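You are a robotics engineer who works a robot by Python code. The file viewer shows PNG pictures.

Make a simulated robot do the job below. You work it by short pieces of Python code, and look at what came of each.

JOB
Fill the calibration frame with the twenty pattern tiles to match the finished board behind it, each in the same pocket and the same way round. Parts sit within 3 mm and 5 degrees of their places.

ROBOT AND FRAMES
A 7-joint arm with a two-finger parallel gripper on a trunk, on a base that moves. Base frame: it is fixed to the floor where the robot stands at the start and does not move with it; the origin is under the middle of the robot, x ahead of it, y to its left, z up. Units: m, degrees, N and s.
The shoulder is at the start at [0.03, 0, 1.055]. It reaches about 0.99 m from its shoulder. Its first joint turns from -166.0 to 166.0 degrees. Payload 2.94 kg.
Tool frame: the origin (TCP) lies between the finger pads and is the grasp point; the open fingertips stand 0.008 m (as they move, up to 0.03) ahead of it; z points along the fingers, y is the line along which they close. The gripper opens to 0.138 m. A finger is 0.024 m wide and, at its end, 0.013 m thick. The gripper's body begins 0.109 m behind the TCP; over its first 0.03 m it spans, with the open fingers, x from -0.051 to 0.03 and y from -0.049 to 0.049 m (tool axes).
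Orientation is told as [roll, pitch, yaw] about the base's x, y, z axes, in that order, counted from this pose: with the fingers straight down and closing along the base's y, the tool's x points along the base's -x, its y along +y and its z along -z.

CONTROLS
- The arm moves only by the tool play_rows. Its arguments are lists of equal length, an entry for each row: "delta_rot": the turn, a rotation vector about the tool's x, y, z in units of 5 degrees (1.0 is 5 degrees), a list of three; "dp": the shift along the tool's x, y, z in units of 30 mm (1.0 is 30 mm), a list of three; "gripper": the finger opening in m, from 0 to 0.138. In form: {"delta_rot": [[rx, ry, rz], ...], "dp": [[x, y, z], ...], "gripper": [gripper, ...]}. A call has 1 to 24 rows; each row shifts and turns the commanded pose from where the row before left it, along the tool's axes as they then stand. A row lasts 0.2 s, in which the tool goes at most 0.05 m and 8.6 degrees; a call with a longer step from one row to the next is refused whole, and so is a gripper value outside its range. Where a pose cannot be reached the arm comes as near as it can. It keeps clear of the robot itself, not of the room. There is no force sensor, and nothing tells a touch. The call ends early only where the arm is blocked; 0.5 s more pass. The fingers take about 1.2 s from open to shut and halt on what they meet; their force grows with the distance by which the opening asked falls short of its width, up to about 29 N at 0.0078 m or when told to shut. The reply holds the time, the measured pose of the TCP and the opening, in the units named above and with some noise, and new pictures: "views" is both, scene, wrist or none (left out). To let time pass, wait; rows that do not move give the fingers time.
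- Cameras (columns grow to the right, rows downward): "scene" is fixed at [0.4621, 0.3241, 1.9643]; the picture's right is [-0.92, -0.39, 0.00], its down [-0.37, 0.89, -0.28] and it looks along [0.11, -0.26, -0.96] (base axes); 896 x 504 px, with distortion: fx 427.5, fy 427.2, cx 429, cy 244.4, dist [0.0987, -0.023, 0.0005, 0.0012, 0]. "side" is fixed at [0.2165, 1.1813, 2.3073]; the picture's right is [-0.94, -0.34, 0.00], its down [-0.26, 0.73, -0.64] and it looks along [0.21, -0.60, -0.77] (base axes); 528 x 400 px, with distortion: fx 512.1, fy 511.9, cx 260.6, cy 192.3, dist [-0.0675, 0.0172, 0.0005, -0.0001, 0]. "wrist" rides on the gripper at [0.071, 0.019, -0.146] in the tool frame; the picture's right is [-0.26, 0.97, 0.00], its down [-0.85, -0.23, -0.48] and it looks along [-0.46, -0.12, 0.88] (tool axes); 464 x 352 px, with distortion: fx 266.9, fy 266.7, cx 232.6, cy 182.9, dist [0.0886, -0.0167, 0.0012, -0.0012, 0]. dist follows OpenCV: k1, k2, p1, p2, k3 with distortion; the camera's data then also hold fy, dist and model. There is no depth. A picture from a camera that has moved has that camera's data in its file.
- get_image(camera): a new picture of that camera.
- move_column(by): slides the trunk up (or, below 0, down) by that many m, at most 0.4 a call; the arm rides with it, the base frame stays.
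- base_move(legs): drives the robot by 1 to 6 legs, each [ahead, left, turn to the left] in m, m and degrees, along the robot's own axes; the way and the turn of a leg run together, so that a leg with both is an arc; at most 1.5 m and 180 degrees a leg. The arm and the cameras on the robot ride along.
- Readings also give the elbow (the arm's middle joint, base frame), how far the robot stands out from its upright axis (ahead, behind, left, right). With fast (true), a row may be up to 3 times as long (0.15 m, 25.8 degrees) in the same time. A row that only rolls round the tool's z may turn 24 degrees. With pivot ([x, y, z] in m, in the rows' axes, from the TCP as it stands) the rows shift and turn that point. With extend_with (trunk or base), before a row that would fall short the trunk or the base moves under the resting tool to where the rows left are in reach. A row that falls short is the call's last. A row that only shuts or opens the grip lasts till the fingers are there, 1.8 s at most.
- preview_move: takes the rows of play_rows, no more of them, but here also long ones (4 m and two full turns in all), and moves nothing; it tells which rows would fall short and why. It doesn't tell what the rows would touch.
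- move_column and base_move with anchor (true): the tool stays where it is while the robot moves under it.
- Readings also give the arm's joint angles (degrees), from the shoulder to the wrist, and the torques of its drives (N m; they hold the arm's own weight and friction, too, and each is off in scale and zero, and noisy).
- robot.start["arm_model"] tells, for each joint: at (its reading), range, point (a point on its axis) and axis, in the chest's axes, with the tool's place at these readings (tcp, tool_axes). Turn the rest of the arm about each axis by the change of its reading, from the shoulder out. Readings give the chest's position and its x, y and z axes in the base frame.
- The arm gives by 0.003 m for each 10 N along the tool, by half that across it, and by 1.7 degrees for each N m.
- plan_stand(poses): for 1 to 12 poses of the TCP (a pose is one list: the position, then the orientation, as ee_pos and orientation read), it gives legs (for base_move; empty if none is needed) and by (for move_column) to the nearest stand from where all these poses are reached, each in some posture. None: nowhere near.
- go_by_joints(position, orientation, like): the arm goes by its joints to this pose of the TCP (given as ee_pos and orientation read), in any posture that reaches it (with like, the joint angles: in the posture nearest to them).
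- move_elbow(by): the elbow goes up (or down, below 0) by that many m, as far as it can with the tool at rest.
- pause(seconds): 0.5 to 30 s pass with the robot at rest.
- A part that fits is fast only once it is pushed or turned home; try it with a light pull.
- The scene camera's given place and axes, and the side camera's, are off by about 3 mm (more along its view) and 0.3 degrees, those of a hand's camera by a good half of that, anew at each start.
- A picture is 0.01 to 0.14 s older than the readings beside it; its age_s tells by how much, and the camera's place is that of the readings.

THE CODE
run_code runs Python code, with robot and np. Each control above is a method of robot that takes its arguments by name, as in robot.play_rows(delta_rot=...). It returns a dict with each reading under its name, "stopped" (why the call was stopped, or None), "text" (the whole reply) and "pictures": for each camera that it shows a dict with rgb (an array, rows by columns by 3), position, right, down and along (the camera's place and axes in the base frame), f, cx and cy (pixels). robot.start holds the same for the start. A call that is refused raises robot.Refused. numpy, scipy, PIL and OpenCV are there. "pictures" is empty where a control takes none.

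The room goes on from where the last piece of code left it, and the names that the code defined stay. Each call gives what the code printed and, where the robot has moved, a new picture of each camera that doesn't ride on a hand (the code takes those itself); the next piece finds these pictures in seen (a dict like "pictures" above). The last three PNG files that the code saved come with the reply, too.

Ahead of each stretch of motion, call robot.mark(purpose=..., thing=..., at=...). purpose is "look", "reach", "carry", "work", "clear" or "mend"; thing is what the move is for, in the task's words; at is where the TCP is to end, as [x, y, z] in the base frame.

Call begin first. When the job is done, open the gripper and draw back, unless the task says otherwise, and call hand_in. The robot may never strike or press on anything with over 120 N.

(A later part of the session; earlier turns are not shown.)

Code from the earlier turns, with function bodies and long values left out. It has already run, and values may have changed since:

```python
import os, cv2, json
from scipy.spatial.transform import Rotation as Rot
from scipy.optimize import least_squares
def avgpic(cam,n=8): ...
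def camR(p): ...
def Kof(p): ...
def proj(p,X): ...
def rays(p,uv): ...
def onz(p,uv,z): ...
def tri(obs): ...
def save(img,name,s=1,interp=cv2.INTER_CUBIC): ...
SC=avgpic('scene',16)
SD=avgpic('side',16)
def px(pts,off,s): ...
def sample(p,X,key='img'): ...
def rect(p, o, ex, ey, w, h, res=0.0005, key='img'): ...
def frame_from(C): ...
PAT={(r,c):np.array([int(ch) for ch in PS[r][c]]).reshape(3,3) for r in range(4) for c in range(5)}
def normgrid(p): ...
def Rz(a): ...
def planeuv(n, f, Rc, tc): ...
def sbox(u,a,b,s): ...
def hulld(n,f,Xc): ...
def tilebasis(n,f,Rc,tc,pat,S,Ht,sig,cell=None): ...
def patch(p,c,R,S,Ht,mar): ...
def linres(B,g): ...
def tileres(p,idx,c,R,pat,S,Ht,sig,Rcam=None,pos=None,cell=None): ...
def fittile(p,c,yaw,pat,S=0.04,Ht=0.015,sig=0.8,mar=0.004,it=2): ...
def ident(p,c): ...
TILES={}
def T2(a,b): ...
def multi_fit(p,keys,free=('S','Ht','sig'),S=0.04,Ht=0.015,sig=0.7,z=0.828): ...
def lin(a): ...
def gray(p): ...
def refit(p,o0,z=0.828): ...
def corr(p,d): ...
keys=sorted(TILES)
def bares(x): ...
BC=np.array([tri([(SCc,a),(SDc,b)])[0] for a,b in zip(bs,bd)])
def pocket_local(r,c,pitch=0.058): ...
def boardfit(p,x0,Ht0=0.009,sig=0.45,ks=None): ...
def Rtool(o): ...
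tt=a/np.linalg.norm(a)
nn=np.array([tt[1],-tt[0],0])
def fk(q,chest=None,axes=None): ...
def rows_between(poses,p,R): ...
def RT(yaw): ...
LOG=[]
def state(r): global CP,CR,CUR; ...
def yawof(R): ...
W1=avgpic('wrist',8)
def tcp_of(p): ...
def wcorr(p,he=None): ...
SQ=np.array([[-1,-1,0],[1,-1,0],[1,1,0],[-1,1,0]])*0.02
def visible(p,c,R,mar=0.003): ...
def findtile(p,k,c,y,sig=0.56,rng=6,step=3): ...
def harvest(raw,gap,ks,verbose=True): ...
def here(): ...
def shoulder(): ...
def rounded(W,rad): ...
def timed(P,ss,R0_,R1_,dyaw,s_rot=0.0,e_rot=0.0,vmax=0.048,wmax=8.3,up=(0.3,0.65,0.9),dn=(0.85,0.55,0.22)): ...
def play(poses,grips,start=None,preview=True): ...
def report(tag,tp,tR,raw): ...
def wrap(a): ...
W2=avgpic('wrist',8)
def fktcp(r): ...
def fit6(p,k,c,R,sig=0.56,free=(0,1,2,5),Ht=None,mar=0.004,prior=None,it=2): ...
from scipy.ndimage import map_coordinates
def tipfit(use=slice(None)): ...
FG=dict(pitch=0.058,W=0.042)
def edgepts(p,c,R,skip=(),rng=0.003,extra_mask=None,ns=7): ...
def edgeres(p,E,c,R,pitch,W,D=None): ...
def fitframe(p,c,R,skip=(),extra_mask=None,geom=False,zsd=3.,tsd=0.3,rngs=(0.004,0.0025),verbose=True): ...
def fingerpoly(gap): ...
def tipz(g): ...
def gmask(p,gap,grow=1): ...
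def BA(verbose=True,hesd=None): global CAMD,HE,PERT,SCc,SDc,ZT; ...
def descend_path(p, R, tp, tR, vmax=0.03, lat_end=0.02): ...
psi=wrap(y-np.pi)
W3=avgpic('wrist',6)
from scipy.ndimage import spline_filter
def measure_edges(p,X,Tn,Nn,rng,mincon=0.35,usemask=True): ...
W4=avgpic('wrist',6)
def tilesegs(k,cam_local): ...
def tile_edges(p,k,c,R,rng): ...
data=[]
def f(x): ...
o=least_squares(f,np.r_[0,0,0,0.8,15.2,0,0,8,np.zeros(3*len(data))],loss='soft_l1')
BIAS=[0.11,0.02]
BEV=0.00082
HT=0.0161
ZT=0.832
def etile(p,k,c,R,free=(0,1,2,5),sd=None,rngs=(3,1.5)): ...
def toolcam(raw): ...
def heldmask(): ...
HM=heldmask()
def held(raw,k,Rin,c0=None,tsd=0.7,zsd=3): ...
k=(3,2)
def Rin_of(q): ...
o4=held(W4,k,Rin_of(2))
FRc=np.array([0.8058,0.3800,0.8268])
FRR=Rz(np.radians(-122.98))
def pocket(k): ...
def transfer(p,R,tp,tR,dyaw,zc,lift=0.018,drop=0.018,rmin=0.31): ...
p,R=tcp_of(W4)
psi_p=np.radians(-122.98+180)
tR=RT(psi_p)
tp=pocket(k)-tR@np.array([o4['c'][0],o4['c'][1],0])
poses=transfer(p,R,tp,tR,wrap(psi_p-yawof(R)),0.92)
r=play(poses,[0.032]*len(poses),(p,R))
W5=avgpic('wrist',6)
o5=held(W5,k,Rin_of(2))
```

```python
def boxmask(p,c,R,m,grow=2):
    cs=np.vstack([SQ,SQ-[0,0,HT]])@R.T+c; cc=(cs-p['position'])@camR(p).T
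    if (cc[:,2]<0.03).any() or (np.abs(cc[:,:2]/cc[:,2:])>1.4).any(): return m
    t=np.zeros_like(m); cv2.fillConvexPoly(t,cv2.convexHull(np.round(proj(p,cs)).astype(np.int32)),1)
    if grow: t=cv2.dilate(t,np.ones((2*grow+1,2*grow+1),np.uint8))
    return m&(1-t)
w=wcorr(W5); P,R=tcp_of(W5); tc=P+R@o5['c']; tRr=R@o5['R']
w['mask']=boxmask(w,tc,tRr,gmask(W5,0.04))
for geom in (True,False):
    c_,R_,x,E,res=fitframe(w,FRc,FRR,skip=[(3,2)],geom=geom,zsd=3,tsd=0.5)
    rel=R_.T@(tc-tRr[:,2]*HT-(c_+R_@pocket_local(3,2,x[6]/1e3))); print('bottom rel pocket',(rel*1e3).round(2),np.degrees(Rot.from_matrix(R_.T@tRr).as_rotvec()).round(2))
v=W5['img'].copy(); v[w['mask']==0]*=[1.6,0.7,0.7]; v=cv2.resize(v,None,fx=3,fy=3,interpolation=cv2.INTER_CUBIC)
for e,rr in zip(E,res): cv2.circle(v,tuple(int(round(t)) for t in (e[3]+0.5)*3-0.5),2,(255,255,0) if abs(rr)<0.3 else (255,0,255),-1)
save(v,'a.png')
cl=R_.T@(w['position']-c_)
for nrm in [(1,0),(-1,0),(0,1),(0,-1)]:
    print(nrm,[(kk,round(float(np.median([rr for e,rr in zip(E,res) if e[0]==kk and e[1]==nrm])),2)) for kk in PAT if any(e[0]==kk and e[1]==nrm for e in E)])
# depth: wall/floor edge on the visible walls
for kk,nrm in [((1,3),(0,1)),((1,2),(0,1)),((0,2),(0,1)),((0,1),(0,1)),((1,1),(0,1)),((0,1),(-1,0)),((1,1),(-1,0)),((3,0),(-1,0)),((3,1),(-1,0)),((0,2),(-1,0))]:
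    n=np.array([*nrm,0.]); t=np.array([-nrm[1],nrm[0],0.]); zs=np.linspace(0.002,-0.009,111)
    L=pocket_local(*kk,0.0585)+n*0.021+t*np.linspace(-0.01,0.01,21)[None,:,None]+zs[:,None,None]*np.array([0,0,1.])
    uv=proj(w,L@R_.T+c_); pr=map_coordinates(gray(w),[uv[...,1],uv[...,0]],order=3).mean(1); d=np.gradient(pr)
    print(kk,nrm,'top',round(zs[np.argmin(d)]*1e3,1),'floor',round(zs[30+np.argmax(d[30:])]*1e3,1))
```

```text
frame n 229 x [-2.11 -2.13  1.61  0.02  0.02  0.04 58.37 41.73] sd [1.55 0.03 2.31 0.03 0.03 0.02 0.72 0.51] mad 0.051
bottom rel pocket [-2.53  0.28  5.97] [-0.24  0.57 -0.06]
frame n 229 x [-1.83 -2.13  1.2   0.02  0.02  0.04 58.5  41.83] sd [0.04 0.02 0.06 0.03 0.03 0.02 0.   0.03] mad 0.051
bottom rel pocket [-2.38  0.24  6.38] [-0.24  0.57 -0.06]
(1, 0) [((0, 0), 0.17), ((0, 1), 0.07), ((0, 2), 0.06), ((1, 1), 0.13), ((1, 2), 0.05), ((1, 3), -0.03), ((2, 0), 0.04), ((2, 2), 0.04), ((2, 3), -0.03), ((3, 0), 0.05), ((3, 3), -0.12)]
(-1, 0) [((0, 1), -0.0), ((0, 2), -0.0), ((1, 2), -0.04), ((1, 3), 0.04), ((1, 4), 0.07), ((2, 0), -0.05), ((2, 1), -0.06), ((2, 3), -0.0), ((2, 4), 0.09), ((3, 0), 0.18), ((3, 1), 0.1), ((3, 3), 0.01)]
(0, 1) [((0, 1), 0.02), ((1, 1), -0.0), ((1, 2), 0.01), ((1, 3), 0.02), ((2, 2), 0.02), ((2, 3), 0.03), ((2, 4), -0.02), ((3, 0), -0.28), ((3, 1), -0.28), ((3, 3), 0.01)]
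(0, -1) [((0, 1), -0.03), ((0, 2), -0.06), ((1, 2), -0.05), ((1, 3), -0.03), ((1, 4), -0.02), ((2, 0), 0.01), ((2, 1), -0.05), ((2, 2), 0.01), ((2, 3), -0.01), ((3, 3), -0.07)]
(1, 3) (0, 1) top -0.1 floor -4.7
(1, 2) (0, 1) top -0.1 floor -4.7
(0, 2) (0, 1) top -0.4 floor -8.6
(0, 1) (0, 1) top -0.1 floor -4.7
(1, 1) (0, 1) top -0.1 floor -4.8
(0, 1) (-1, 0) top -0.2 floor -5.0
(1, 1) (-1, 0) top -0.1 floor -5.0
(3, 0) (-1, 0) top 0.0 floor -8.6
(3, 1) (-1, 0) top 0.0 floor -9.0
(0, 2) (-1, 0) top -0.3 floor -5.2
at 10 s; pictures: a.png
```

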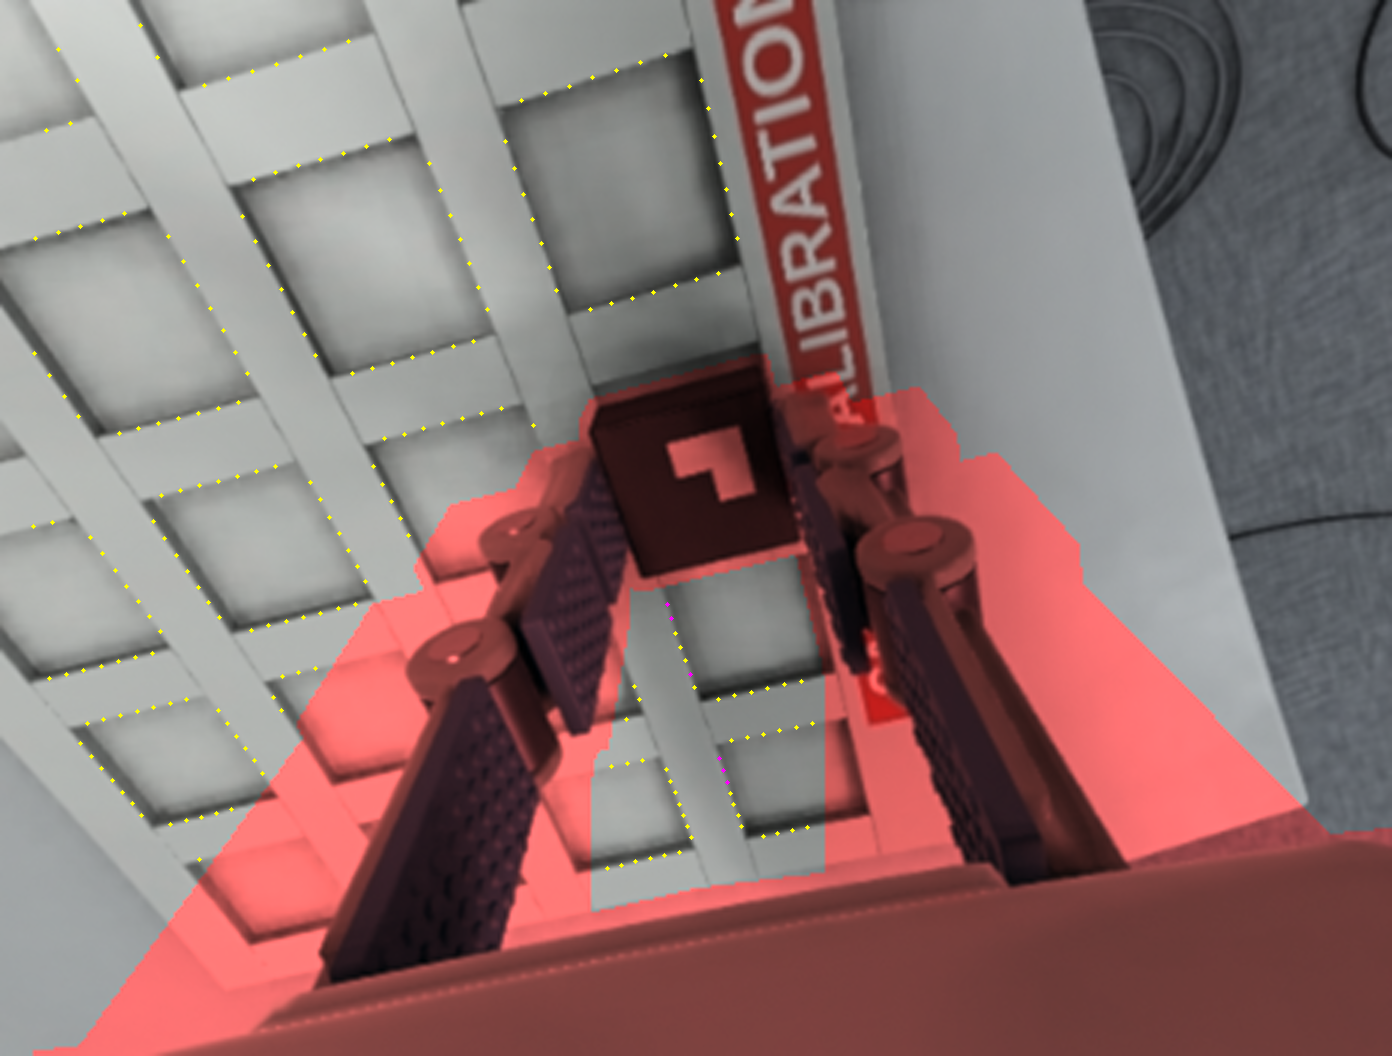

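```python
PD=0.0048; FG.update(W=0.0419)
PLACED={}   # key -> (x,y,yaw) in the frame's axes, relative to its pocket
def placed_local(k):
    x,y,a=PLACED[k]; return pocket_local(*k,FG['pitch'])+[x,y,HT-PD],Rz(a)
def scenefit(raw,gap,skip=(),hide=(),verbose=True,use_tiles=True):
    """frame pose in this picture, from empty pockets' rims and tiles already set"""
    gray(raw); w=wcorr(raw); base=gmask(raw,gap)
    for c,R in hide: base=boxmask(w,c,R,base)
    x=np.zeros(6)
    def pose(x): return FRc+x[:3]/1e3,Rot.from_rotvec(np.radians(x[3:6])).as_matrix()@FRR
    for it,(rng,rpx) in enumerate([(0.005,6),(0.003,3),(0.0022,1.5)]):
        c,R=pose(x); m=base.copy()
        tl={k:(c+R@placed_local(k)[0],R@placed_local(k)[1]) for k in PLACED if k not in skip}
        for k,(tc,tR) in tl.items(): m=boxmask(w,tc,tR,m,grow=2)
        w['mask']=m; E=edgepts(w,c,R,list(skip)+list(PLACED),rng); D=rays(w,np.array([e[3] for e in E])) if E else None
        w['mask']=base; Ls=[];UV=[];N=[];KD=[];KK=[]
        for k,(tc,tR) in (tl.items() if use_tiles else []):
            cc=(tc-w['position'])@camR(w).T
            if cc[2]<0.05 or abs(cc[0]/cc[2])>0.95 or abs(cc[1]/cc[2])>0.75: continue
            L,uv,n,kd=tile_edges(w,k,tc,tR,rpx); keep=kd==0 if it<2 else kd<2
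            lc,lR=placed_local(k); Ls.append(L[keep]@lR.T+lc); UV.append(uv[keep]); N.append(n[keep]); KD.append(kd[keep]); KK+= [k]*int(keep.sum())
        if Ls: Ls,UV,N,KD=[np.concatenate(a) for a in (Ls,UV,N,KD)]
        nt=len(Ls)
        def f(x):
            c,R=pose(x); r=[edgeres(w,E,c,R,FG['pitch'],FG['W'],D)/0.12] if E else []
            if nt: r.append((((UV-proj(w,Ls@R.T+c))*N).sum(1)-np.where(KD==0,BIAS[0],BIAS[1]))/0.25)
            return np.concatenate(r+[x/[5,5,3,0.3,0.3,0.5]])
        o=least_squares(f,x,loss='cauchy' if it else 'soft_l1',f_scale=1.5); x=o.x
    sd=np.sqrt(np.diag(np.linalg.inv(o.jac.T@o.jac))); ne=len(E)
    info=dict(c=pose(x)[0],R=pose(x)[1],x=x,sd=sd,ne=ne,nt=nt,mad_e=float(np.median(np.abs(o.fun[:ne]))*0.12) if ne else 0,mad_t=float(np.median(np.abs(o.fun[ne:ne+nt]))*0.25) if nt else 0,w=w,base=base)
    if verbose: print('  frame x',x.round(2),'sd',sd[:3].round(2),'rim',ne,round(info['mad_e'],3),'tile',nt,round(info['mad_t'],3))
    return info
def held(raw,k,Rin,c0=None,tsd=0.7,zsd=3):
    gray(raw); q=toolcam(raw); q['mask']=HM
    o_=etile(q,k,np.array([0,0.0007,0.0215]) if c0 is None else c0,Rin,free=(0,1,2,3,4,5),sd={2:zsd,3:tsd*0.5,4:tsd},rngs=(4,2,1.5))
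    print('  held',(o_['c']*1e3).round(2),'rot',o_['x'][3:].round(2),'n',o_['n'],'mad',round(o_['mad'],3)); return o_
def relmeasure(raw,k,q,c0=None):
    h=held(raw,k,Rin_of(q),c0); P,R=tcp_of(raw); tc=P+R@h['c']; tR=R@h['R']
    F=scenefit(raw,0.04,skip=[k],hide=[(tc,tR)])
    rel=F['R'].T@(tc-tR[:,2]*HT-(F['c']+F['R']@pocket_local(*k,FG['pitch']))); rv=np.degrees(Rot.from_matrix(F['R'].T@tR).as_rotvec())
    print('  REL bottom-pocket',(rel*1e3).round(2),'rot',rv.round(2)); return dict(rel=rel,rv=rv,F=F,h=h,P=P,R=R,raw=raw)
m5=relmeasure(W5,(3,2),2)
def nudge(m,zrel,fr=(0.55,0.95,1.0),fz=(0.3,0.75,1.0),gain=1.0,grip=0.032):
    d=m['F']['R']@np.array([-m['rel'][0]*gain,-m['rel'][1]*gain,0]); dz=zrel-m['rel'][2]; a=-np.radians(m['rv'][2])*(abs(m['rv'][2])>0.25)
    poses=[(m['P']+d*f_+[0,0,dz*z_],Rz(a*f_)@m['R']) for f_,z_ in zip(fr,fz)]
    play(poses,[grip]*len(poses),(m['P'],m['R']),preview=False); return poses[-1]
tp,tR=nudge(m5,0.002,fr=(0.7,1.0),fz=(0.55,1.0))
W6=avgpic('wrist',6); report('at rim',tp,tR,W6); m6=relmeasure(W6,(3,2),2)
```

```text
held [-1.25  0.7  21.85] rot [ 0.02 -0.37  0.13] n [16, 11, 11] mad 0.078
  frame x [-1.79 -2.15  1.15  0.03  0.02  0.04] sd [0.03 0.02 0.04] rim 229 0.049 tile 0 0
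  REL bottom-pocket [-2.37  0.2   6.42] rot [-0.23  0.56 -0.06]
at rim t 10.7 err [ 0.76 -2.38 -1.02] [-0.06 -0.01 -0.1 ] read-cam [-0.5  1.4 -0.4] gap 0.0401 q [-39.5, 52.2, 39.3, 73.0, -32.9, 65.9, 5.5] elb 1.253 trunk -0.275
  held [-0.67  0.81 20.45] rot [0.07 0.51 0.15] n [16, 11, 11] mad 0.068
  frame x [-1.53 -3.28  1.09  0.01  0.    0.01] sd [0.03 0.02 0.04] rim 229 0.057 tile 0 0
  REL bottom-pocket [1.68 1.04 2.47] rot [-0.18 -0.35 -0.14]
at 11 s; pictures: scene, side
```

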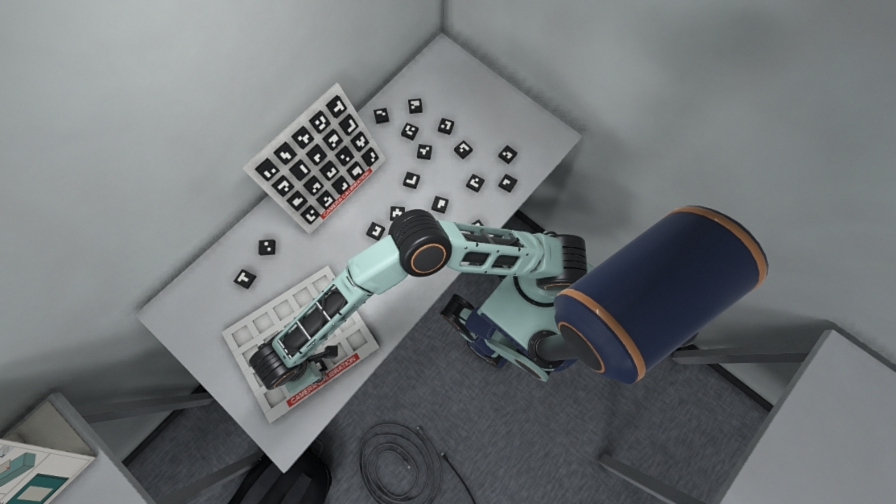

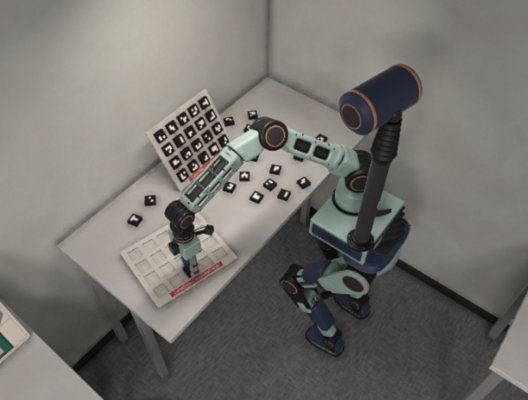

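```python
for nm,W in [('W2',W2),('W3',W3),('W5',W5),('W6',W6)]: print(nm,((np.array(W['poss'])-W['poss'][-1])*1e3).round(1).tolist())
for L in LOG: print(L['clock'],L['ee_pos'],L['orientation'],L['chest position'],L['joint angles'],L['joint torques'])
def relmeasure(raw,k,h,verbose=True):
    P,R=tcp_of(raw); tc=P+R@h['c']; tR=R@h['R']
    F=scenefit(raw,0.04,skip=[k],hide=[(tc,tR)],verbose=verbose)
    rel=F['R'].T@(tc-tR[:,2]*HT-(F['c']+F['R']@pocket_local(*k,FG['pitch']))); rv=np.degrees(Rot.from_matrix(F['R'].T@tR).as_rotvec())
    print('  REL bottom-pocket',(rel*1e3).round(2),'rot',rv.round(2)); return dict(rel=rel,rv=rv,F=F,h=h,P=P,R=R,raw=raw)
W6b=avgpic('wrist',6); print(W6b['position']-W6['position'])
m6=relmeasure(W6,(3,2),o4); m6b=relmeasure(W6b,(3,2),o4); m5=relmeasure(W5,(3,2),o4)
save(W6b['img'][90:230,150:310],'a.png',8)
```

```text
W2 [[0.0, 0.0, 0.0], [0.0, 0.0, 0.0], [0.0, 0.0, 0.0], [0.0, 0.0, 0.0], [0.0, 0.0, 0.0], [0.0, 0.0, 0.0], [0.0, 0.0, 0.0], [0.0, 0.0, 0.0]]
W3 [[0.0, 0.0, 0.0], [0.0, 0.0, 0.0], [0.0, 0.0, 0.0], [0.0, 0.0, 0.0], [0.0, 0.0, 0.0], [0.0, 0.0, 0.0]]
W5 [[0.0, 0.0, 0.0], [0.0, 0.0, 0.0], [0.0, 0.0, 0.0], [0.0, 0.0, 0.0], [0.0, 0.0, 0.0], [0.0, 0.0, 0.0]]
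W6 [[0.0, 0.0, 0.0], [0.0, 0.0, 0.0], [0.0, 0.0, 0.0], [0.0, 0.0, 0.0], [0.0, 0.0, 0.0], [0.0, 0.0, 0.0]]
2.1 [0.6778, -0.0918, 1.1442] [0.0, 0.0, -18.4] [0.2596, 0.0165, 1.0559] [13.6, 2.8, 18.5, 92.3, -0.9, 85.0, 5.0] [-0.78, -10.12, -0.48, -7.58, 0.18, 0.0, -0.04]
4.5 [0.6859, 0.1266, 0.9273] [0.2, 0.2, -11.1] [0.2601, 0.0166, 1.0559] [-8.4, 16.6, 30.5, 115.1, -10.5, 51.0, 37.3] [0.23, -11.68, 1.08, -5.55, 0.28, 0.0, -0.08]
5.7 [0.6812, 0.1273, 0.8534] [-0.3, 0.0, -11.2] [0.2608, 0.0171, 1.0546] [-12.7, 23.7, 26.8, 119.7, -16.7, 40.2, 43.3] [-0.45, -13.28, 1.29, -5.09, 0.16, 0.0, -0.02]
7.2 [0.6812, 0.1273, 0.8537] [-0.3, -0.1, -11.2] [0.2607, 0.0172, 1.0546] [-12.7, 23.6, 26.8, 119.7, -16.7, 40.2, 43.3] [-0.55, -12.71, 1.42, -5.1, 0.18, 0.11, 0.03]
10.0 [0.7321, 0.4258, 0.8716] [0.3, -0.2, 57.1] [0.2613, 0.0169, 1.0542] [-39.8, 52.2, 39.5, 71.9, -32.8, 66.9, 5.3] [-0.76, -20.46, 4.34, -6.14, 0.16, 0.1, 0.03]
10.7 [0.7306, 0.4229, 0.8665] [0.3, -0.2, 56.9] [0.2612, 0.0169, 1.0542] [-39.5, 52.2, 39.3, 73.0, -32.9, 65.9, 5.5] [-0.69, -19.91, 4.26, -5.99, 0.13, 0.08, -0.01]
[0. 0. 0.]
  frame x [-1.53 -3.28  1.09  0.01  0.    0.01] sd [0.03 0.02 0.04] rim 229 0.057 tile 0 0
  REL bottom-pocket [0.92 1.09 1.18] rot [-0.24  0.4  -0.09]
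  frame x [-1.54 -3.28  1.1   0.01  0.01  0.01] sd [0.03 0.02 0.04] rim 229 0.058 tile 0 0
  REL bottom-pocket [0.92 1.1  1.17] rot [-0.24  0.41 -0.09]
  frame x [-1.79 -2.15  1.15  0.03  0.02  0.04] sd [0.03 0.02 0.04] rim 229 0.049 tile 0 0
  REL bottom-pocket [-2.29  0.17  6.53] rot [-0.25  0.44 -0.02]
at 11 s; pictures: a.png
```

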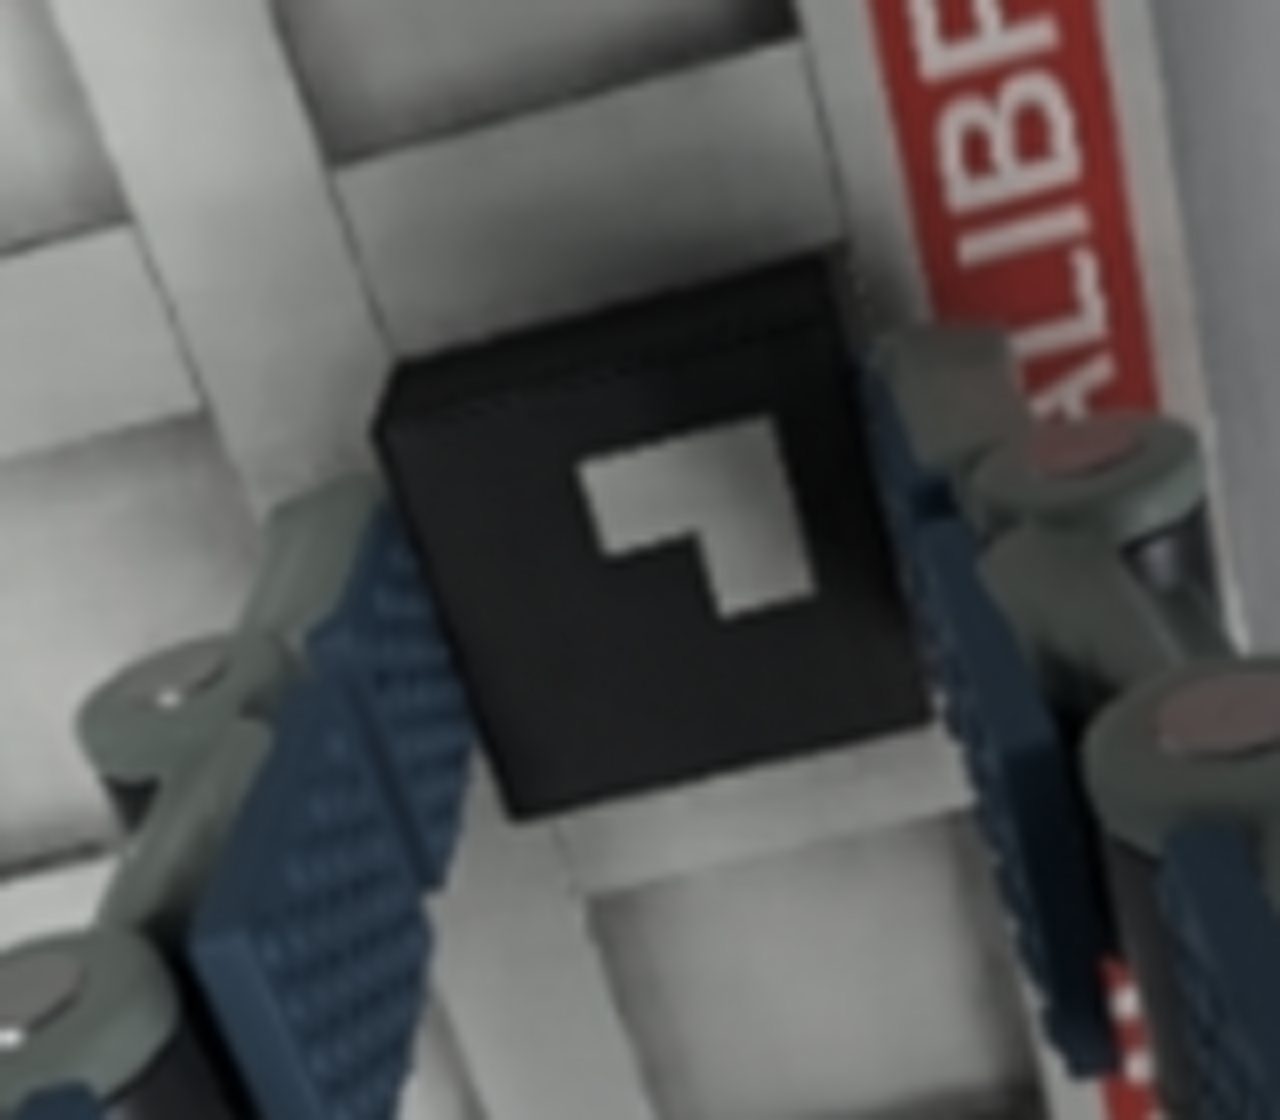

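```python
tp,tR=nudge(m6b,-0.0015,fr=(1.0,1.0,1.0),fz=(0.1,0.6,1.0))
W7=avgpic('wrist',6); report('entering',tp,tR,W7); m7=relmeasure(W7,(3,2),o4); print(CUR['joint torques'])
save(W7['img'][90:230,150:310],'a.png',6)
```

```text
entering t 11.6 err [-1.78 -0.95 -0.16] [0.1  0.02 0.06] read-cam [1.  2.4 0.9] gap 0.0401 q [-39.7, 52.3, 39.2, 73.2, -33.0, 65.6, 5.7] elb 1.2523 trunk -0.275
  frame x [-2.33 -3.72  1.06  0.11  0.01  0.04] sd [0.03 0.02 0.04] rim 226 0.055 tile 0 0
  REL bottom-pocket [ 0.87 -0.6  -1.7 ] rot [-0.25  0.4  -0.06]
[-0.66, -20.09, 4.02, -6.02, 0.15, 0.07, 0.0]
at 12 s; pictures: scene, side, a.png
```

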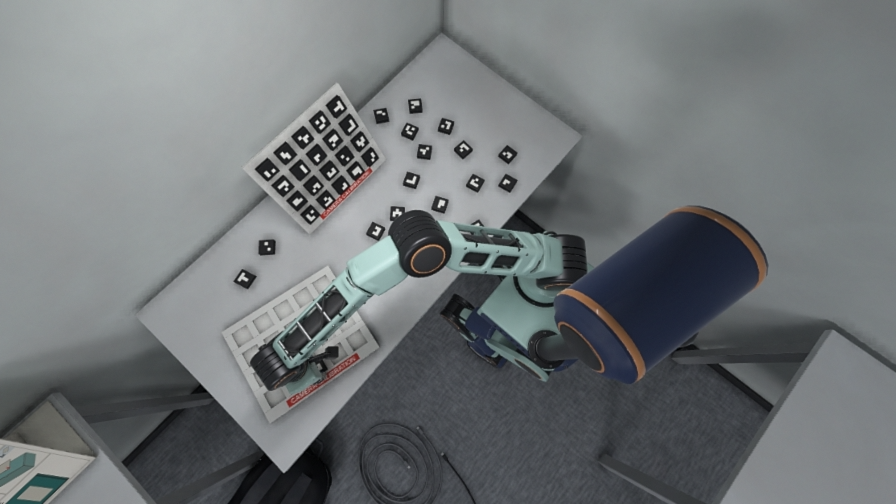

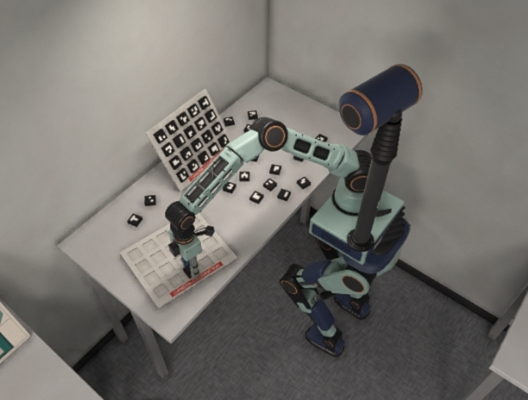

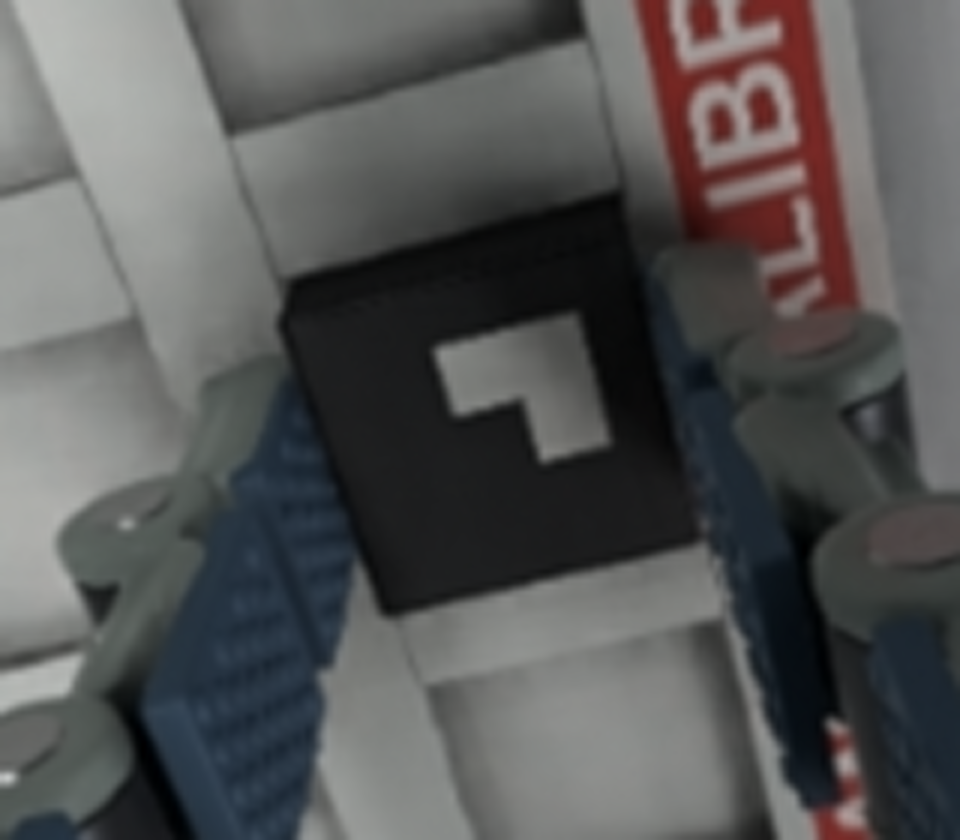

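```python
def seat_open(m,zrel=-0.0051,gain=0.6,gopen=0.0455):
    d=m['F']['R']@np.array([-m['rel'][0]*gain,-m['rel'][1]*gain,0]); dz=zrel-m['rel'][2]
    poses=[(m['P']+d*f_+[0,0,dz*z_],m['R']) for f_,z_ in [(1,0.65),(1,1.0),(1,1.0)]]
    play(poses,[0.032,0.032,gopen],(m['P'],m['R']),preview=False); return poses[-1]
tp,tR=seat_open(m7)
W8=avgpic('wrist',6); report('released',tp,tR,W8)
def check_placed(raw,k,gap,F=None,store=True):
    PLACED.pop(k,None); pc=pocket(k)+[0,0,HT-PD]
    F=scenefit(raw,gap,skip=[k],hide=[(pc,FRR)]) if F is None else F
    w=dict(F['w']); m=gmask(raw,gap,0); c=F['c']+F['R']@(pocket_local(*k,FG['pitch'])+[0,0,HT-PD])
    cs=np.array([[a,b,0] for a in(-0.0155,0.0155) for b in(-0.0155,0.0155)])@F['R'].T+c
    cv2.fillConvexPoly(m,cv2.convexHull(np.round(proj(w,cs)).astype(np.int32)),1); w['mask']=m
    o_=etile2(w,k,c,F['R'],free=(0,1,5),kinds=(0,1)); o6=etile2(w,k,c,F['R'],free=(0,1,2,3,4,5),kinds=(0,1),sd={3:3,4:3})
    rel=F['R'].T@(o_['c']-c); a=np.radians(o_['x'][5]); r6=F['R'].T@(o6['c']-c)
    print('  PLACED',k,'xy',(rel[:2]*1e3).round(2),'yaw',round(np.degrees(a),2),'n',o_['n'],'mad',round(o_['mad'],3),'| free fit',(r6*1e3).round(2),o6['x'][3:].round(1),'sd z',o6['sd'][2].round(2))
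    if store: PLACED[k]=(rel[0],rel[1],a)
    return F,rel,r6
def etile2(p,k,c,R,free=(0,1,2,5),sd=None,rngs=(4,2,1.5),kinds=(0,1,2)):
    x=np.zeros(6); free=list(free); sdv=np.array([10,10,10,2,2,5.])
    for i_,v_ in (sd or {}).items(): sdv[i_]=v_
    def pose(x): return c+x[:3]/1e3,Rot.from_rotvec(np.radians(x[3:6])).as_matrix()@R
    for rng in rngs:
        L,uv,n,kd=tile_edges(p,k,*pose(x),rng); kp=np.isin(kd,kinds); L,uv,n,kd=L[kp],uv[kp],n[kp],kd[kp]
        if len(L)<8: return None
        wt=np.array([0.1,0.12,0.15])[kd]; b=np.where(kd==0,BIAS[0],BIAS[1])
        def f(v):
            xx=x.copy(); xx[free]=v; c1,R1=pose(xx)
            return np.r_[(((uv-proj(p,L@R1.T+c1))*n).sum(1)-b)/wt,(xx/sdv)[free]]
        o=least_squares(f,x[free],loss='soft_l1'); x[free]=o.x
    e=o.fun[:len(L)]*wt
    return dict(c=pose(x)[0],R=pose(x)[1],x=x,n=[int((kd==j).sum()) for j in range(3)],mad=float(np.median(np.abs(e))),sd=np.sqrt(np.diag(np.linalg.inv(o.jac.T@o.jac))))
m8=relmeasure(W8,(3,2),o4)
F,rel,r6=check_placed(W8,(3,2),CUR['finger_gap'])
save(W8['img'][90:230,150:310],'a.png',6)
for m,L in zip([m5,m6,m7,m8],LOG[-4:]):
    F=m['F']; tru=FRc+FRR@(F['R'].T@(m['P']-F['c'])); print((tru*1e3).round(1),'cam',((m['P']-tru)*1e3).round(1),'read',((L['ee_pos']-tru)*1e3).round(1),'fk',((fktcp(L)-tru)*1e3).round(1),L['chest position'])
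```

```text
released t 12.6 err [2.03 1.09 1.55] [-0.18 -0.32 -0.11] read-cam [0.2 1.  0.2] gap 0.0458 q [-39.3, 52.9, 40.2, 72.9, -34.2, 65.9, 6.4] elb 1.2525 trunk -0.275
  frame x [-1.19 -2.54  0.58  0.02 -0.04 -0.02] sd [0.03 0.02 0.04] rim 223 0.052 tile 0 0
  REL bottom-pocket [ 0.02  0.8  -2.94] rot [ 0.03  0.47 -0.1 ]
  frame x [-1.19 -2.54  0.57  0.02 -0.05 -0.02] sd [0.03 0.02 0.04] rim 226 0.052 tile 0 0
  PLACED (3, 2) xy [-0.34  0.31] yaw -0.18 n [16, 15, 0] mad 0.167 | free fit [0.45 0.11 1.74] [-0.4 -0.5 -0.1] sd z 0.57
[733.6 427.9 871.2] cam [-1.8 -2.2  1.2] read [-1.5 -2.1  0.4] fk [-1.  -2.7  0.9] [0.2613, 0.0169, 1.0542]
[732.6 424.8 865.8] cam [-1.5 -3.3  1.1] read [-2.  -1.9  0.7] fk [-1.4 -2.3  0.3] [0.2612, 0.0169, 1.0542]
[731.2 425.7 862.9] cam [-2.4 -3.8  1.2] read [-1.3 -1.4  2.1] fk [-1.4 -2.1  0.8] [0.2613, 0.0169, 1.0542]
[732.7 425.7 861.7] cam [-1.2 -2.5  0.5] read [-1.  -1.5  0.7] fk [-1.5 -1.9  1.1] [0.2609, 0.0165, 1.054]
at 13 s; pictures: scene, side, a.png
```

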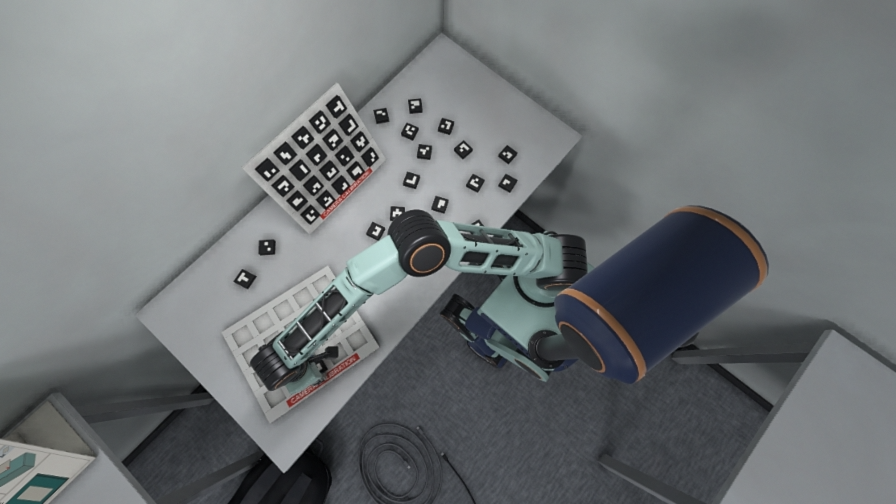

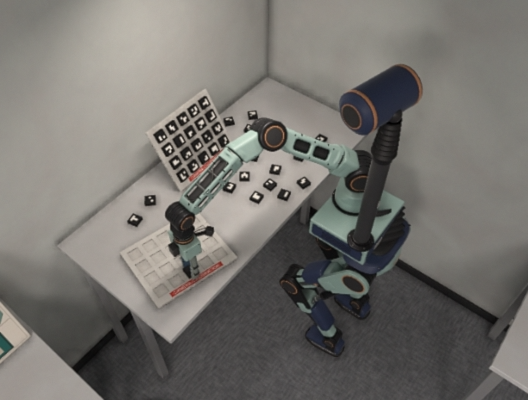

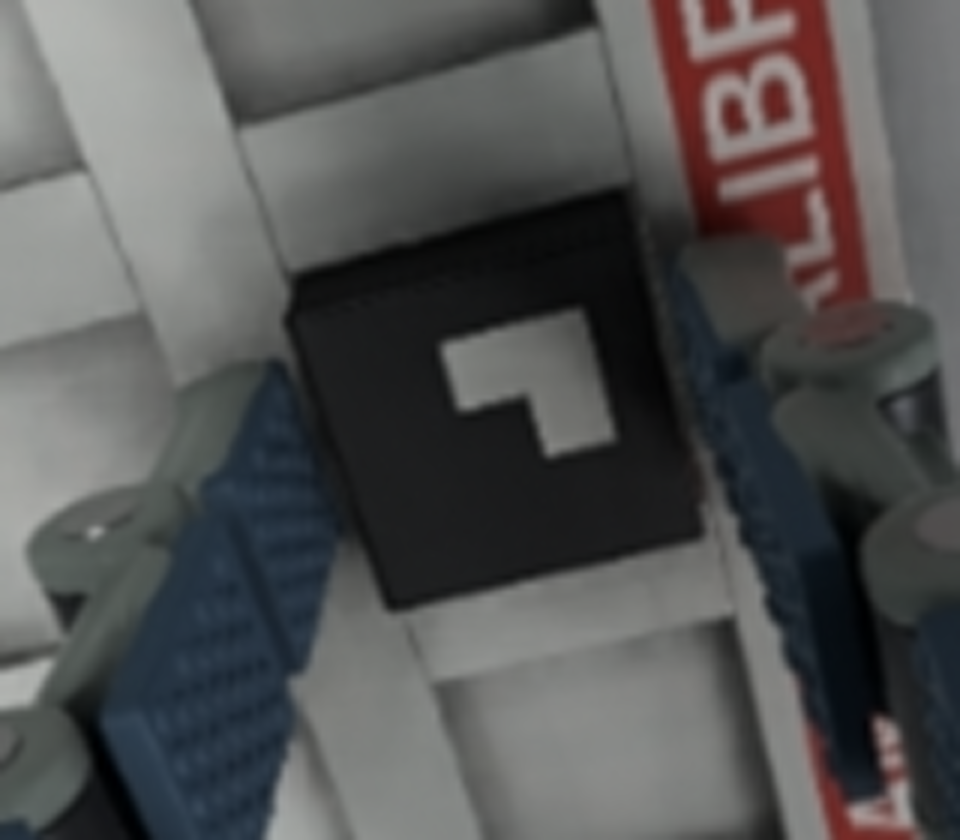

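```python
def clean_fit(raw,k,h,free=(0,1,2,5)):
    gray(raw); q=toolcam(raw); q['mask']=None; x=np.zeros(6); free=list(free)
    def pose(x): return h['c']+x[:3]/1e3,Rot.from_rotvec(np.radians(x[3:6])).as_matrix()@h['R']
    for rng in (3,1.5):
        L,uv,n,kd=tile_edges(q,k,*pose(x),rng); Lt=L@h['R'].T
        kp=(kd==0)|((kd==1)&(Lt[:,0]<-0.019)); L,uv,n,kd=L[kp],uv[kp],n[kp],kd[kp]
        def f(v):
            xx=x.copy(); xx[free]=v; c1,R1=pose(xx); return (((uv-proj(q,L@R1.T+c1))*n).sum(1)-np.where(kd==0,BIAS[0],BIAS[1]))/0.1
        o=least_squares(f,x[free],loss='soft_l1'); x[free]=o.x
    return x[free].round(2),np.sqrt(np.diag(np.linalg.inv(o.jac.T@o.jac))).round(2),np.median(np.abs(o.fun)).round(2)
for nm,W in [('W4',W4),('W5',W5),('W6',W6),('W7',W7),('W8',W8)]: print(nm,clean_fit(W,(3,2),o4),clean_fit(W,(3,2),o4,(0,1,5))[0])
print([L['joint torques'] for L in LOG[-4:]])
# frame thickness from its outer wall
for raw in (W2,W3):
    sv=dict(PLACED); PLACED.clear(); F=scenefit(raw,0.058); PLACED.update(sv); w=F['w']
    xs=np.linspace(0.150,0.170,201); 
    for y0 in (-0.04,0.0,0.03,0.06):
        L=np.stack(np.broadcast_arrays(xs[:,None],y0+np.linspace(-0.008,0.008,17)[None],0.),-1); uv=proj(w,L@F['R'].T+F['c'])
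        if uv[...,1].min()<0 or uv[...,0].max()>463: continue
        pr=map_coordinates(gray(w),[uv[...,1],uv[...,0]],order=3).mean(1); d=np.gradient(pr); i=np.argmin(d); j=i+10+np.argmax(d[i+10:]/pr[i+10:]); cl=F['R'].T@(w['position']-F['c'])
        print(y0,'edge',round(xs[i],4),'foot',round(xs[j],4),'thick',round((xs[j]-xs[i])/(cl[0]-xs[j])*cl[2]*1e3,1))
g=lambda W:(np.clip(W['img'][115:205,185:285]/255,0,1)**0.55*255)
save(np.hstack([g(W7),g(W8)]),'a.png',8)
```

```text
W4 (array([ 0.1 ,  0.01, -0.17,  0.04]), array([0.13, 0.04, 0.27, 0.17]), np.float64(0.81)) [ 0.02 -0.    0.04]
W5 (array([ 0.13, -0.  , -0.24,  0.05]), array([0.13, 0.04, 0.26, 0.15]), np.float64(0.67)) [ 0.01 -0.02  0.05]
W6 (array([ 0.12,  0.01, -0.24,  0.01]), array([0.13, 0.04, 0.27, 0.15]), np.float64(0.63)) [ 0.   -0.01  0.01]
W7 (array([ 0.13,  0.01, -0.27,  0.  ]), array([0.14, 0.04, 0.27, 0.15]), np.float64(0.62)) [ 0.   -0.01  0.  ]
W8 (array([ 0.04,  0.63,  0.81, -0.21]), array([0.13, 0.04, 0.27, 0.14]), np.float64(0.8)) [ 0.42  0.69 -0.07]
[[-0.76, -20.46, 4.34, -6.14, 0.16, 0.1, 0.03], [-0.69, -19.91, 4.26, -5.99, 0.13, 0.08, -0.01], [-0.66, -20.09, 4.02, -6.02, 0.15, 0.07, 0.0], [-0.41, -17.15, 3.7, -4.52, 0.2, -0.06, 0.0]]
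  frame x [ 0.06  0.11 -0.23  0.1   0.02  0.01] sd [0.14 0.07 0.19] rim 91 0.066 tile 0 0
-0.04 edge 0.1562 foot 0.1619 thick 11.2
0.0 edge 0.1562 foot 0.1621 thick 11.7
0.03 edge 0.1562 foot 0.1622 thick 11.9
0.06 edge 0.1562 foot 0.1624 thick 12.3
  frame x [ 0.16 -0.48  2.43 -0.14 -0.04 -0.08] sd [0.99 0.42 1.02] rim 21 0.031 tile 0 0
0.0 edge 0.1562 foot 0.1644 thick 11.3
0.03 edge 0.1562 foot 0.1645 thick 11.5
0.06 edge 0.1562 foot 0.1644 thick 11.3
at 13 s; pictures: a.png
```

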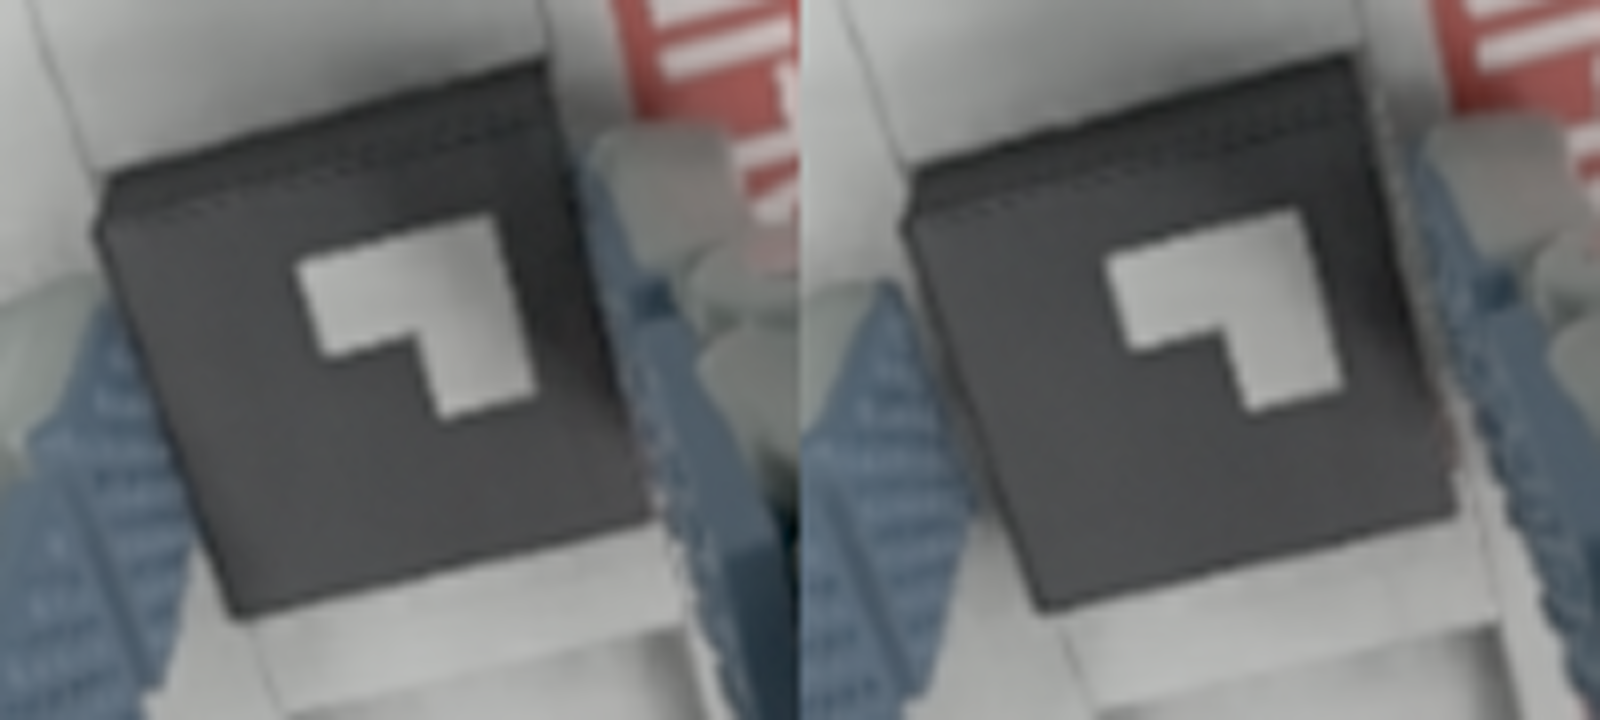

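```python
import itertools, random
FRc=np.array([0.8048,0.3785,0.8275])
for k in keys: TILES[k]=(np.r_[TILES[k][0][:2],ZT],TILES[k][1])
FY=np.radians(-122.98)
shA=shoulder(); shB=shA+tt*0.235+nn*(-0.008); print(shA@nn,shA@tt,shB@nn,shB@tt)
def dist(a,b): return np.linalg.norm((a-b)[:2])
for k in keys: print(k,'A',round(dist(TILES[k][0],shA),3),round(dist(pocket(k),shA),3),'B',round(dist(TILES[k][0],shB),3),round(dist(pocket(k),shB),3),'d',round(np.degrees(wrap(FY-TILES[k][1]))))
# hand model (tool axes): spheres
HAND=[((x,y,z),0.03) for x in(-0.03,0.0,0.01) for y in(-0.025,0.025) for z in(-0.125,-0.16)]+[((0,0,-0.2),0.055),((0,0,-0.272),0.08),((0.05,0.013,-0.18),0.03),((0.078,0.021,-0.16),0.035),((0.1,0.027,-0.17),0.03)]+[((0,y,z),0.02) for y in(-0.05,0.05) for z in(-0.01,-0.045,-0.08)]
bo,bx,by,bn=frame_from(BC)
def clearance(P,R):
    m=1
    for c,r_ in HAND:
        X=P+R@np.array(c); d=X-bo; l=np.array([d@bx,d@by,d@bn]); e=np.abs(l-[0,0,0.0])-[0.157,0.133,0.016]
        db=np.linalg.norm(np.maximum(e,0))
        # the board's prop behind it
        e2=np.array([abs(X@tt-bo@tt)-0.157,max(0.90-X@nn,0),X[2]-1.0]); dp_=np.linalg.norm(np.maximum(e2,0))
        m=min(m,db-r_,dp_-r_,1.0-X@nn-r_,X@tt+0.36-r_)
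    return m
def fingerclear(k,psi,left):
    c=TILES[k][0]; R=RT(psi); pts=np.array([[x,y,0] for x in(-0.012,0,0.012) for y in(-0.043,0.043)])@R.T+c; m=1
    for j in left:
        if j==k: continue
        l=(pts-TILES[j][0])@Rz(TILES[j][1]); m=min(m,np.linalg.norm(np.maximum(np.abs(l[:,:2])-0.02,0),axis=1).min())
    return m
for k in keys:
    if k==(3,2): continue
    print(k,[(round(np.degrees(wrap(TILES[k][1]-q*np.pi/2))),round(min(clearance(np.r_[TILES[k][0][:2],z],RT(TILES[k][1]-q*np.pi/2)) for z in(0.853,0.89,0.92)),3),round(fingerclear(k,TILES[k][1]-q*np.pi/2,[j for j in keys if j!=(3,2)]),3)) for q in range(4)])
```

```text
0.26878171292851194 0.10532102764758428 0.26078171292851193 0.3403210276475842
(0, 0) A 0.321 0.775 B 0.362 0.616 d 168
(0, 1) A 0.219 0.722 B 0.34 0.571 d 92
(0, 2) A 0.5 0.67 B 0.6 0.53 d 133
(0, 3) A 0.581 0.62 B 0.678 0.492 d 149
(0, 4) A 0.779 0.57 B 0.66 0.458 d -118
(1, 0) A 0.336 0.753 B 0.481 0.581 d -116
(1, 1) A 0.253 0.698 B 0.296 0.534 d 62
(1, 2) A 0.305 0.644 B 0.489 0.489 d 67
(1, 3) A 0.644 0.591 B 0.757 0.447 d 28
(1, 4) A 0.456 0.54 B 0.524 0.41 d 52
(2, 0) A 0.345 0.734 B 0.427 0.55 d 142
(2, 1) A 0.394 0.678 B 0.58 0.5 d 75
(2, 2) A 0.461 0.623 B 0.439 0.452 d -29
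(2, 3) A 0.738 0.568 B 0.648 0.406 d -150
(2, 4) A 0.428 0.514 B 0.447 0.364 d -142
(3, 0) A 0.539 0.72 B 0.672 0.524 d -126
(3, 1) A 0.447 0.663 B 0.59 0.471 d -98
(3, 2) A 0.409 0.606 B 0.343 0.419 d 68
(3, 3) A 0.348 0.549 B 0.334 0.37 d -112
(3, 4) A 0.676 0.493 B 0.756 0.324 d -68
(0, 0) [(69, np.float64(0.167), np.float64(0.005)), (-21, np.float64(0.215), np.float64(0.014)), (-111, np.float64(0.167), np.float64(0.005)), (159, np.float64(0.185), np.float64(0.014))]
(0, 1) [(145, np.float64(0.282), np.float64(0.027)), (55, np.float64(0.264), np.float64(0.06)), (-35, np.float64(0.297), np.float64(0.027)), (-125, np.float64(0.264), np.float64(0.06))]
(0, 2) [(104, np.float64(0.051), np.float64(0.023)), (14, np.float64(0.084), np.float64(0.025)), (-76, np.float64(0.051), np.float64(0.023)), (-166, np.float64(0.047), np.float64(0.025))]
(0, 3) [(88, np.float64(0.058), np.float64(0.017)), (-2, np.float64(0.045), np.float64(0.022)), (-92, np.float64(0.039), np.float64(0.017)), (178, np.float64(0.03), np.float64(0.022))]
(0, 4) [(-5, np.float64(0.056), np.float64(0.03)), (-95, np.float64(0.056), np.float64(0.072)), (175, np.float64(0.003), np.float64(0.03)), (85, np.float64(0.056), np.float64(0.072))]
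(1, 0) [(-7, np.float64(0.235), np.float64(0.05)), (-97, np.float64(0.195), np.float64(0.024)), (173, np.float64(0.214), np.float64(0.05)), (83, np.float64(0.195), np.float64(0.024))]
(1, 1) [(175, np.float64(0.243), np.float64(0.032)), (85, np.float64(0.239), np.float64(0.007)), (-5, np.float64(0.276), np.float64(0.032)), (-95, np.float64(0.239), np.float64(0.007))]
(1, 2) [(170, np.float64(0.199), np.float64(0.022)), (80, np.float64(0.146), np.float64(0.024)), (-10, np.float64(0.199), np.float64(0.022)), (-100, np.float64(0.199), np.float64(0.024))]
(1, 3) [(-151, np.float64(0.001), np.float64(0.022)), (119, np.float64(0.032), np.float64(0.043)), (29, np.float64(0.038), np.float64(0.022)), (-61, np.float64(0.038), np.float64(0.043))]
(1, 4) [(-175, np.float64(0.046), np.float64(0.033)), (95, np.float64(0.037), np.float64(0.041)), (5, np.float64(0.07), np.float64(0.033)), (-85, np.float64(0.037), np.float64(0.041))]
(2, 0) [(95, np.float64(0.141), np.float64(0.041)), (5, np.float64(0.17), np.float64(0.011)), (-85, np.float64(0.141), np.float64(0.041)), (-175, np.float64(0.155), np.float64(0.011))]
(2, 1) [(162, np.float64(0.128), np.float64(0.025)), (72, np.float64(0.078), np.float64(0.041)), (-18, np.float64(0.128), np.float64(0.025)), (-108, np.float64(0.128), np.float64(0.041))]
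(2, 2) [(-94, np.float64(0.061), np.float64(0.042)), (176, np.float64(0.074), np.float64(0.009)), (86, np.float64(0.061), np.float64(0.042)), (-4, np.float64(0.093), np.float64(0.009))]
(2, 3) [(27, np.float64(0.034), np.float64(0.038)), (-63, np.float64(0.034), np.float64(0.048)), (-153, np.float64(-0.005), np.float64(0.038)), (117, np.float64(-0.018), np.float64(0.048))]
(2, 4) [(19, np.float64(0.086), np.float64(0.018)), (-71, np.float64(0.078), np.float64(0.025)), (-161, np.float64(0.086), np.float64(0.018)), (109, np.float64(0.078), np.float64(0.025))]
(3, 0) [(3, np.float64(0.149), np.float64(0.036)), (-87, np.float64(0.145), np.float64(0.028)), (-177, np.float64(0.101), np.float64(0.036)), (93, np.float64(0.124), np.float64(0.028))]
(3, 1) [(-25, np.float64(0.165), np.float64(0.057)), (-115, np.float64(0.171), np.float64(0.022)), (155, np.float64(0.165), np.float64(0.057)), (65, np.float64(0.156), np.float64(0.022))]
(3, 3) [(-11, np.float64(0.208), np.float64(0.015)), (-101, np.float64(0.166), np.float64(0.036)), (169, np.float64(0.181), np.float64(0.015)), (79, np.float64(0.166), np.float64(0.036))]
(3, 4) [(-55, np.float64(-0.016), np.float64(0.04)), (-145, np.float64(-0.047), np.float64(0.045)), (125, np.float64(-0.031), np.float64(0.04)), (35, np.float64(-0.016), np.float64(0.045))]
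at 13 s; pictures: none, as the robot has not moved
```

```python
a=cv2.resize(SC['img'][370:504,90:230],None,fx=6,fy=6,interpolation=cv2.INTER_CUBIC); b=cv2.resize(SD['img'][266:400,40:180],None,fx=6,fy=6,interpolation=cv2.INTER_CUBIC)
save(np.hstack([a,b*1.5]),'a.png')
a=cv2.resize(SC['img'][0:100,390:500],None,fx=7,fy=7,interpolation=cv2.INTER_CUBIC); b=cv2.resize(SD['img'][0:100,215:325],None,fx=7,fy=7,interpolation=cv2.INTER_CUBIC)
save(np.hstack([a,b]),'b.png')
a=cv2.resize(SC['img'][135:285,460:590],None,fx=6,fy=6,interpolation=cv2.INTER_CUBIC); b=cv2.resize(SD['img'][55:170,285:375],None,fx=900/115,fy=900/115,interpolation=cv2.INTER_CUBIC)
save(np.hstack([a,b[:900]]),'c.png')
```

```text
at 13 s; pictures: a.png, b.png, c.png
```

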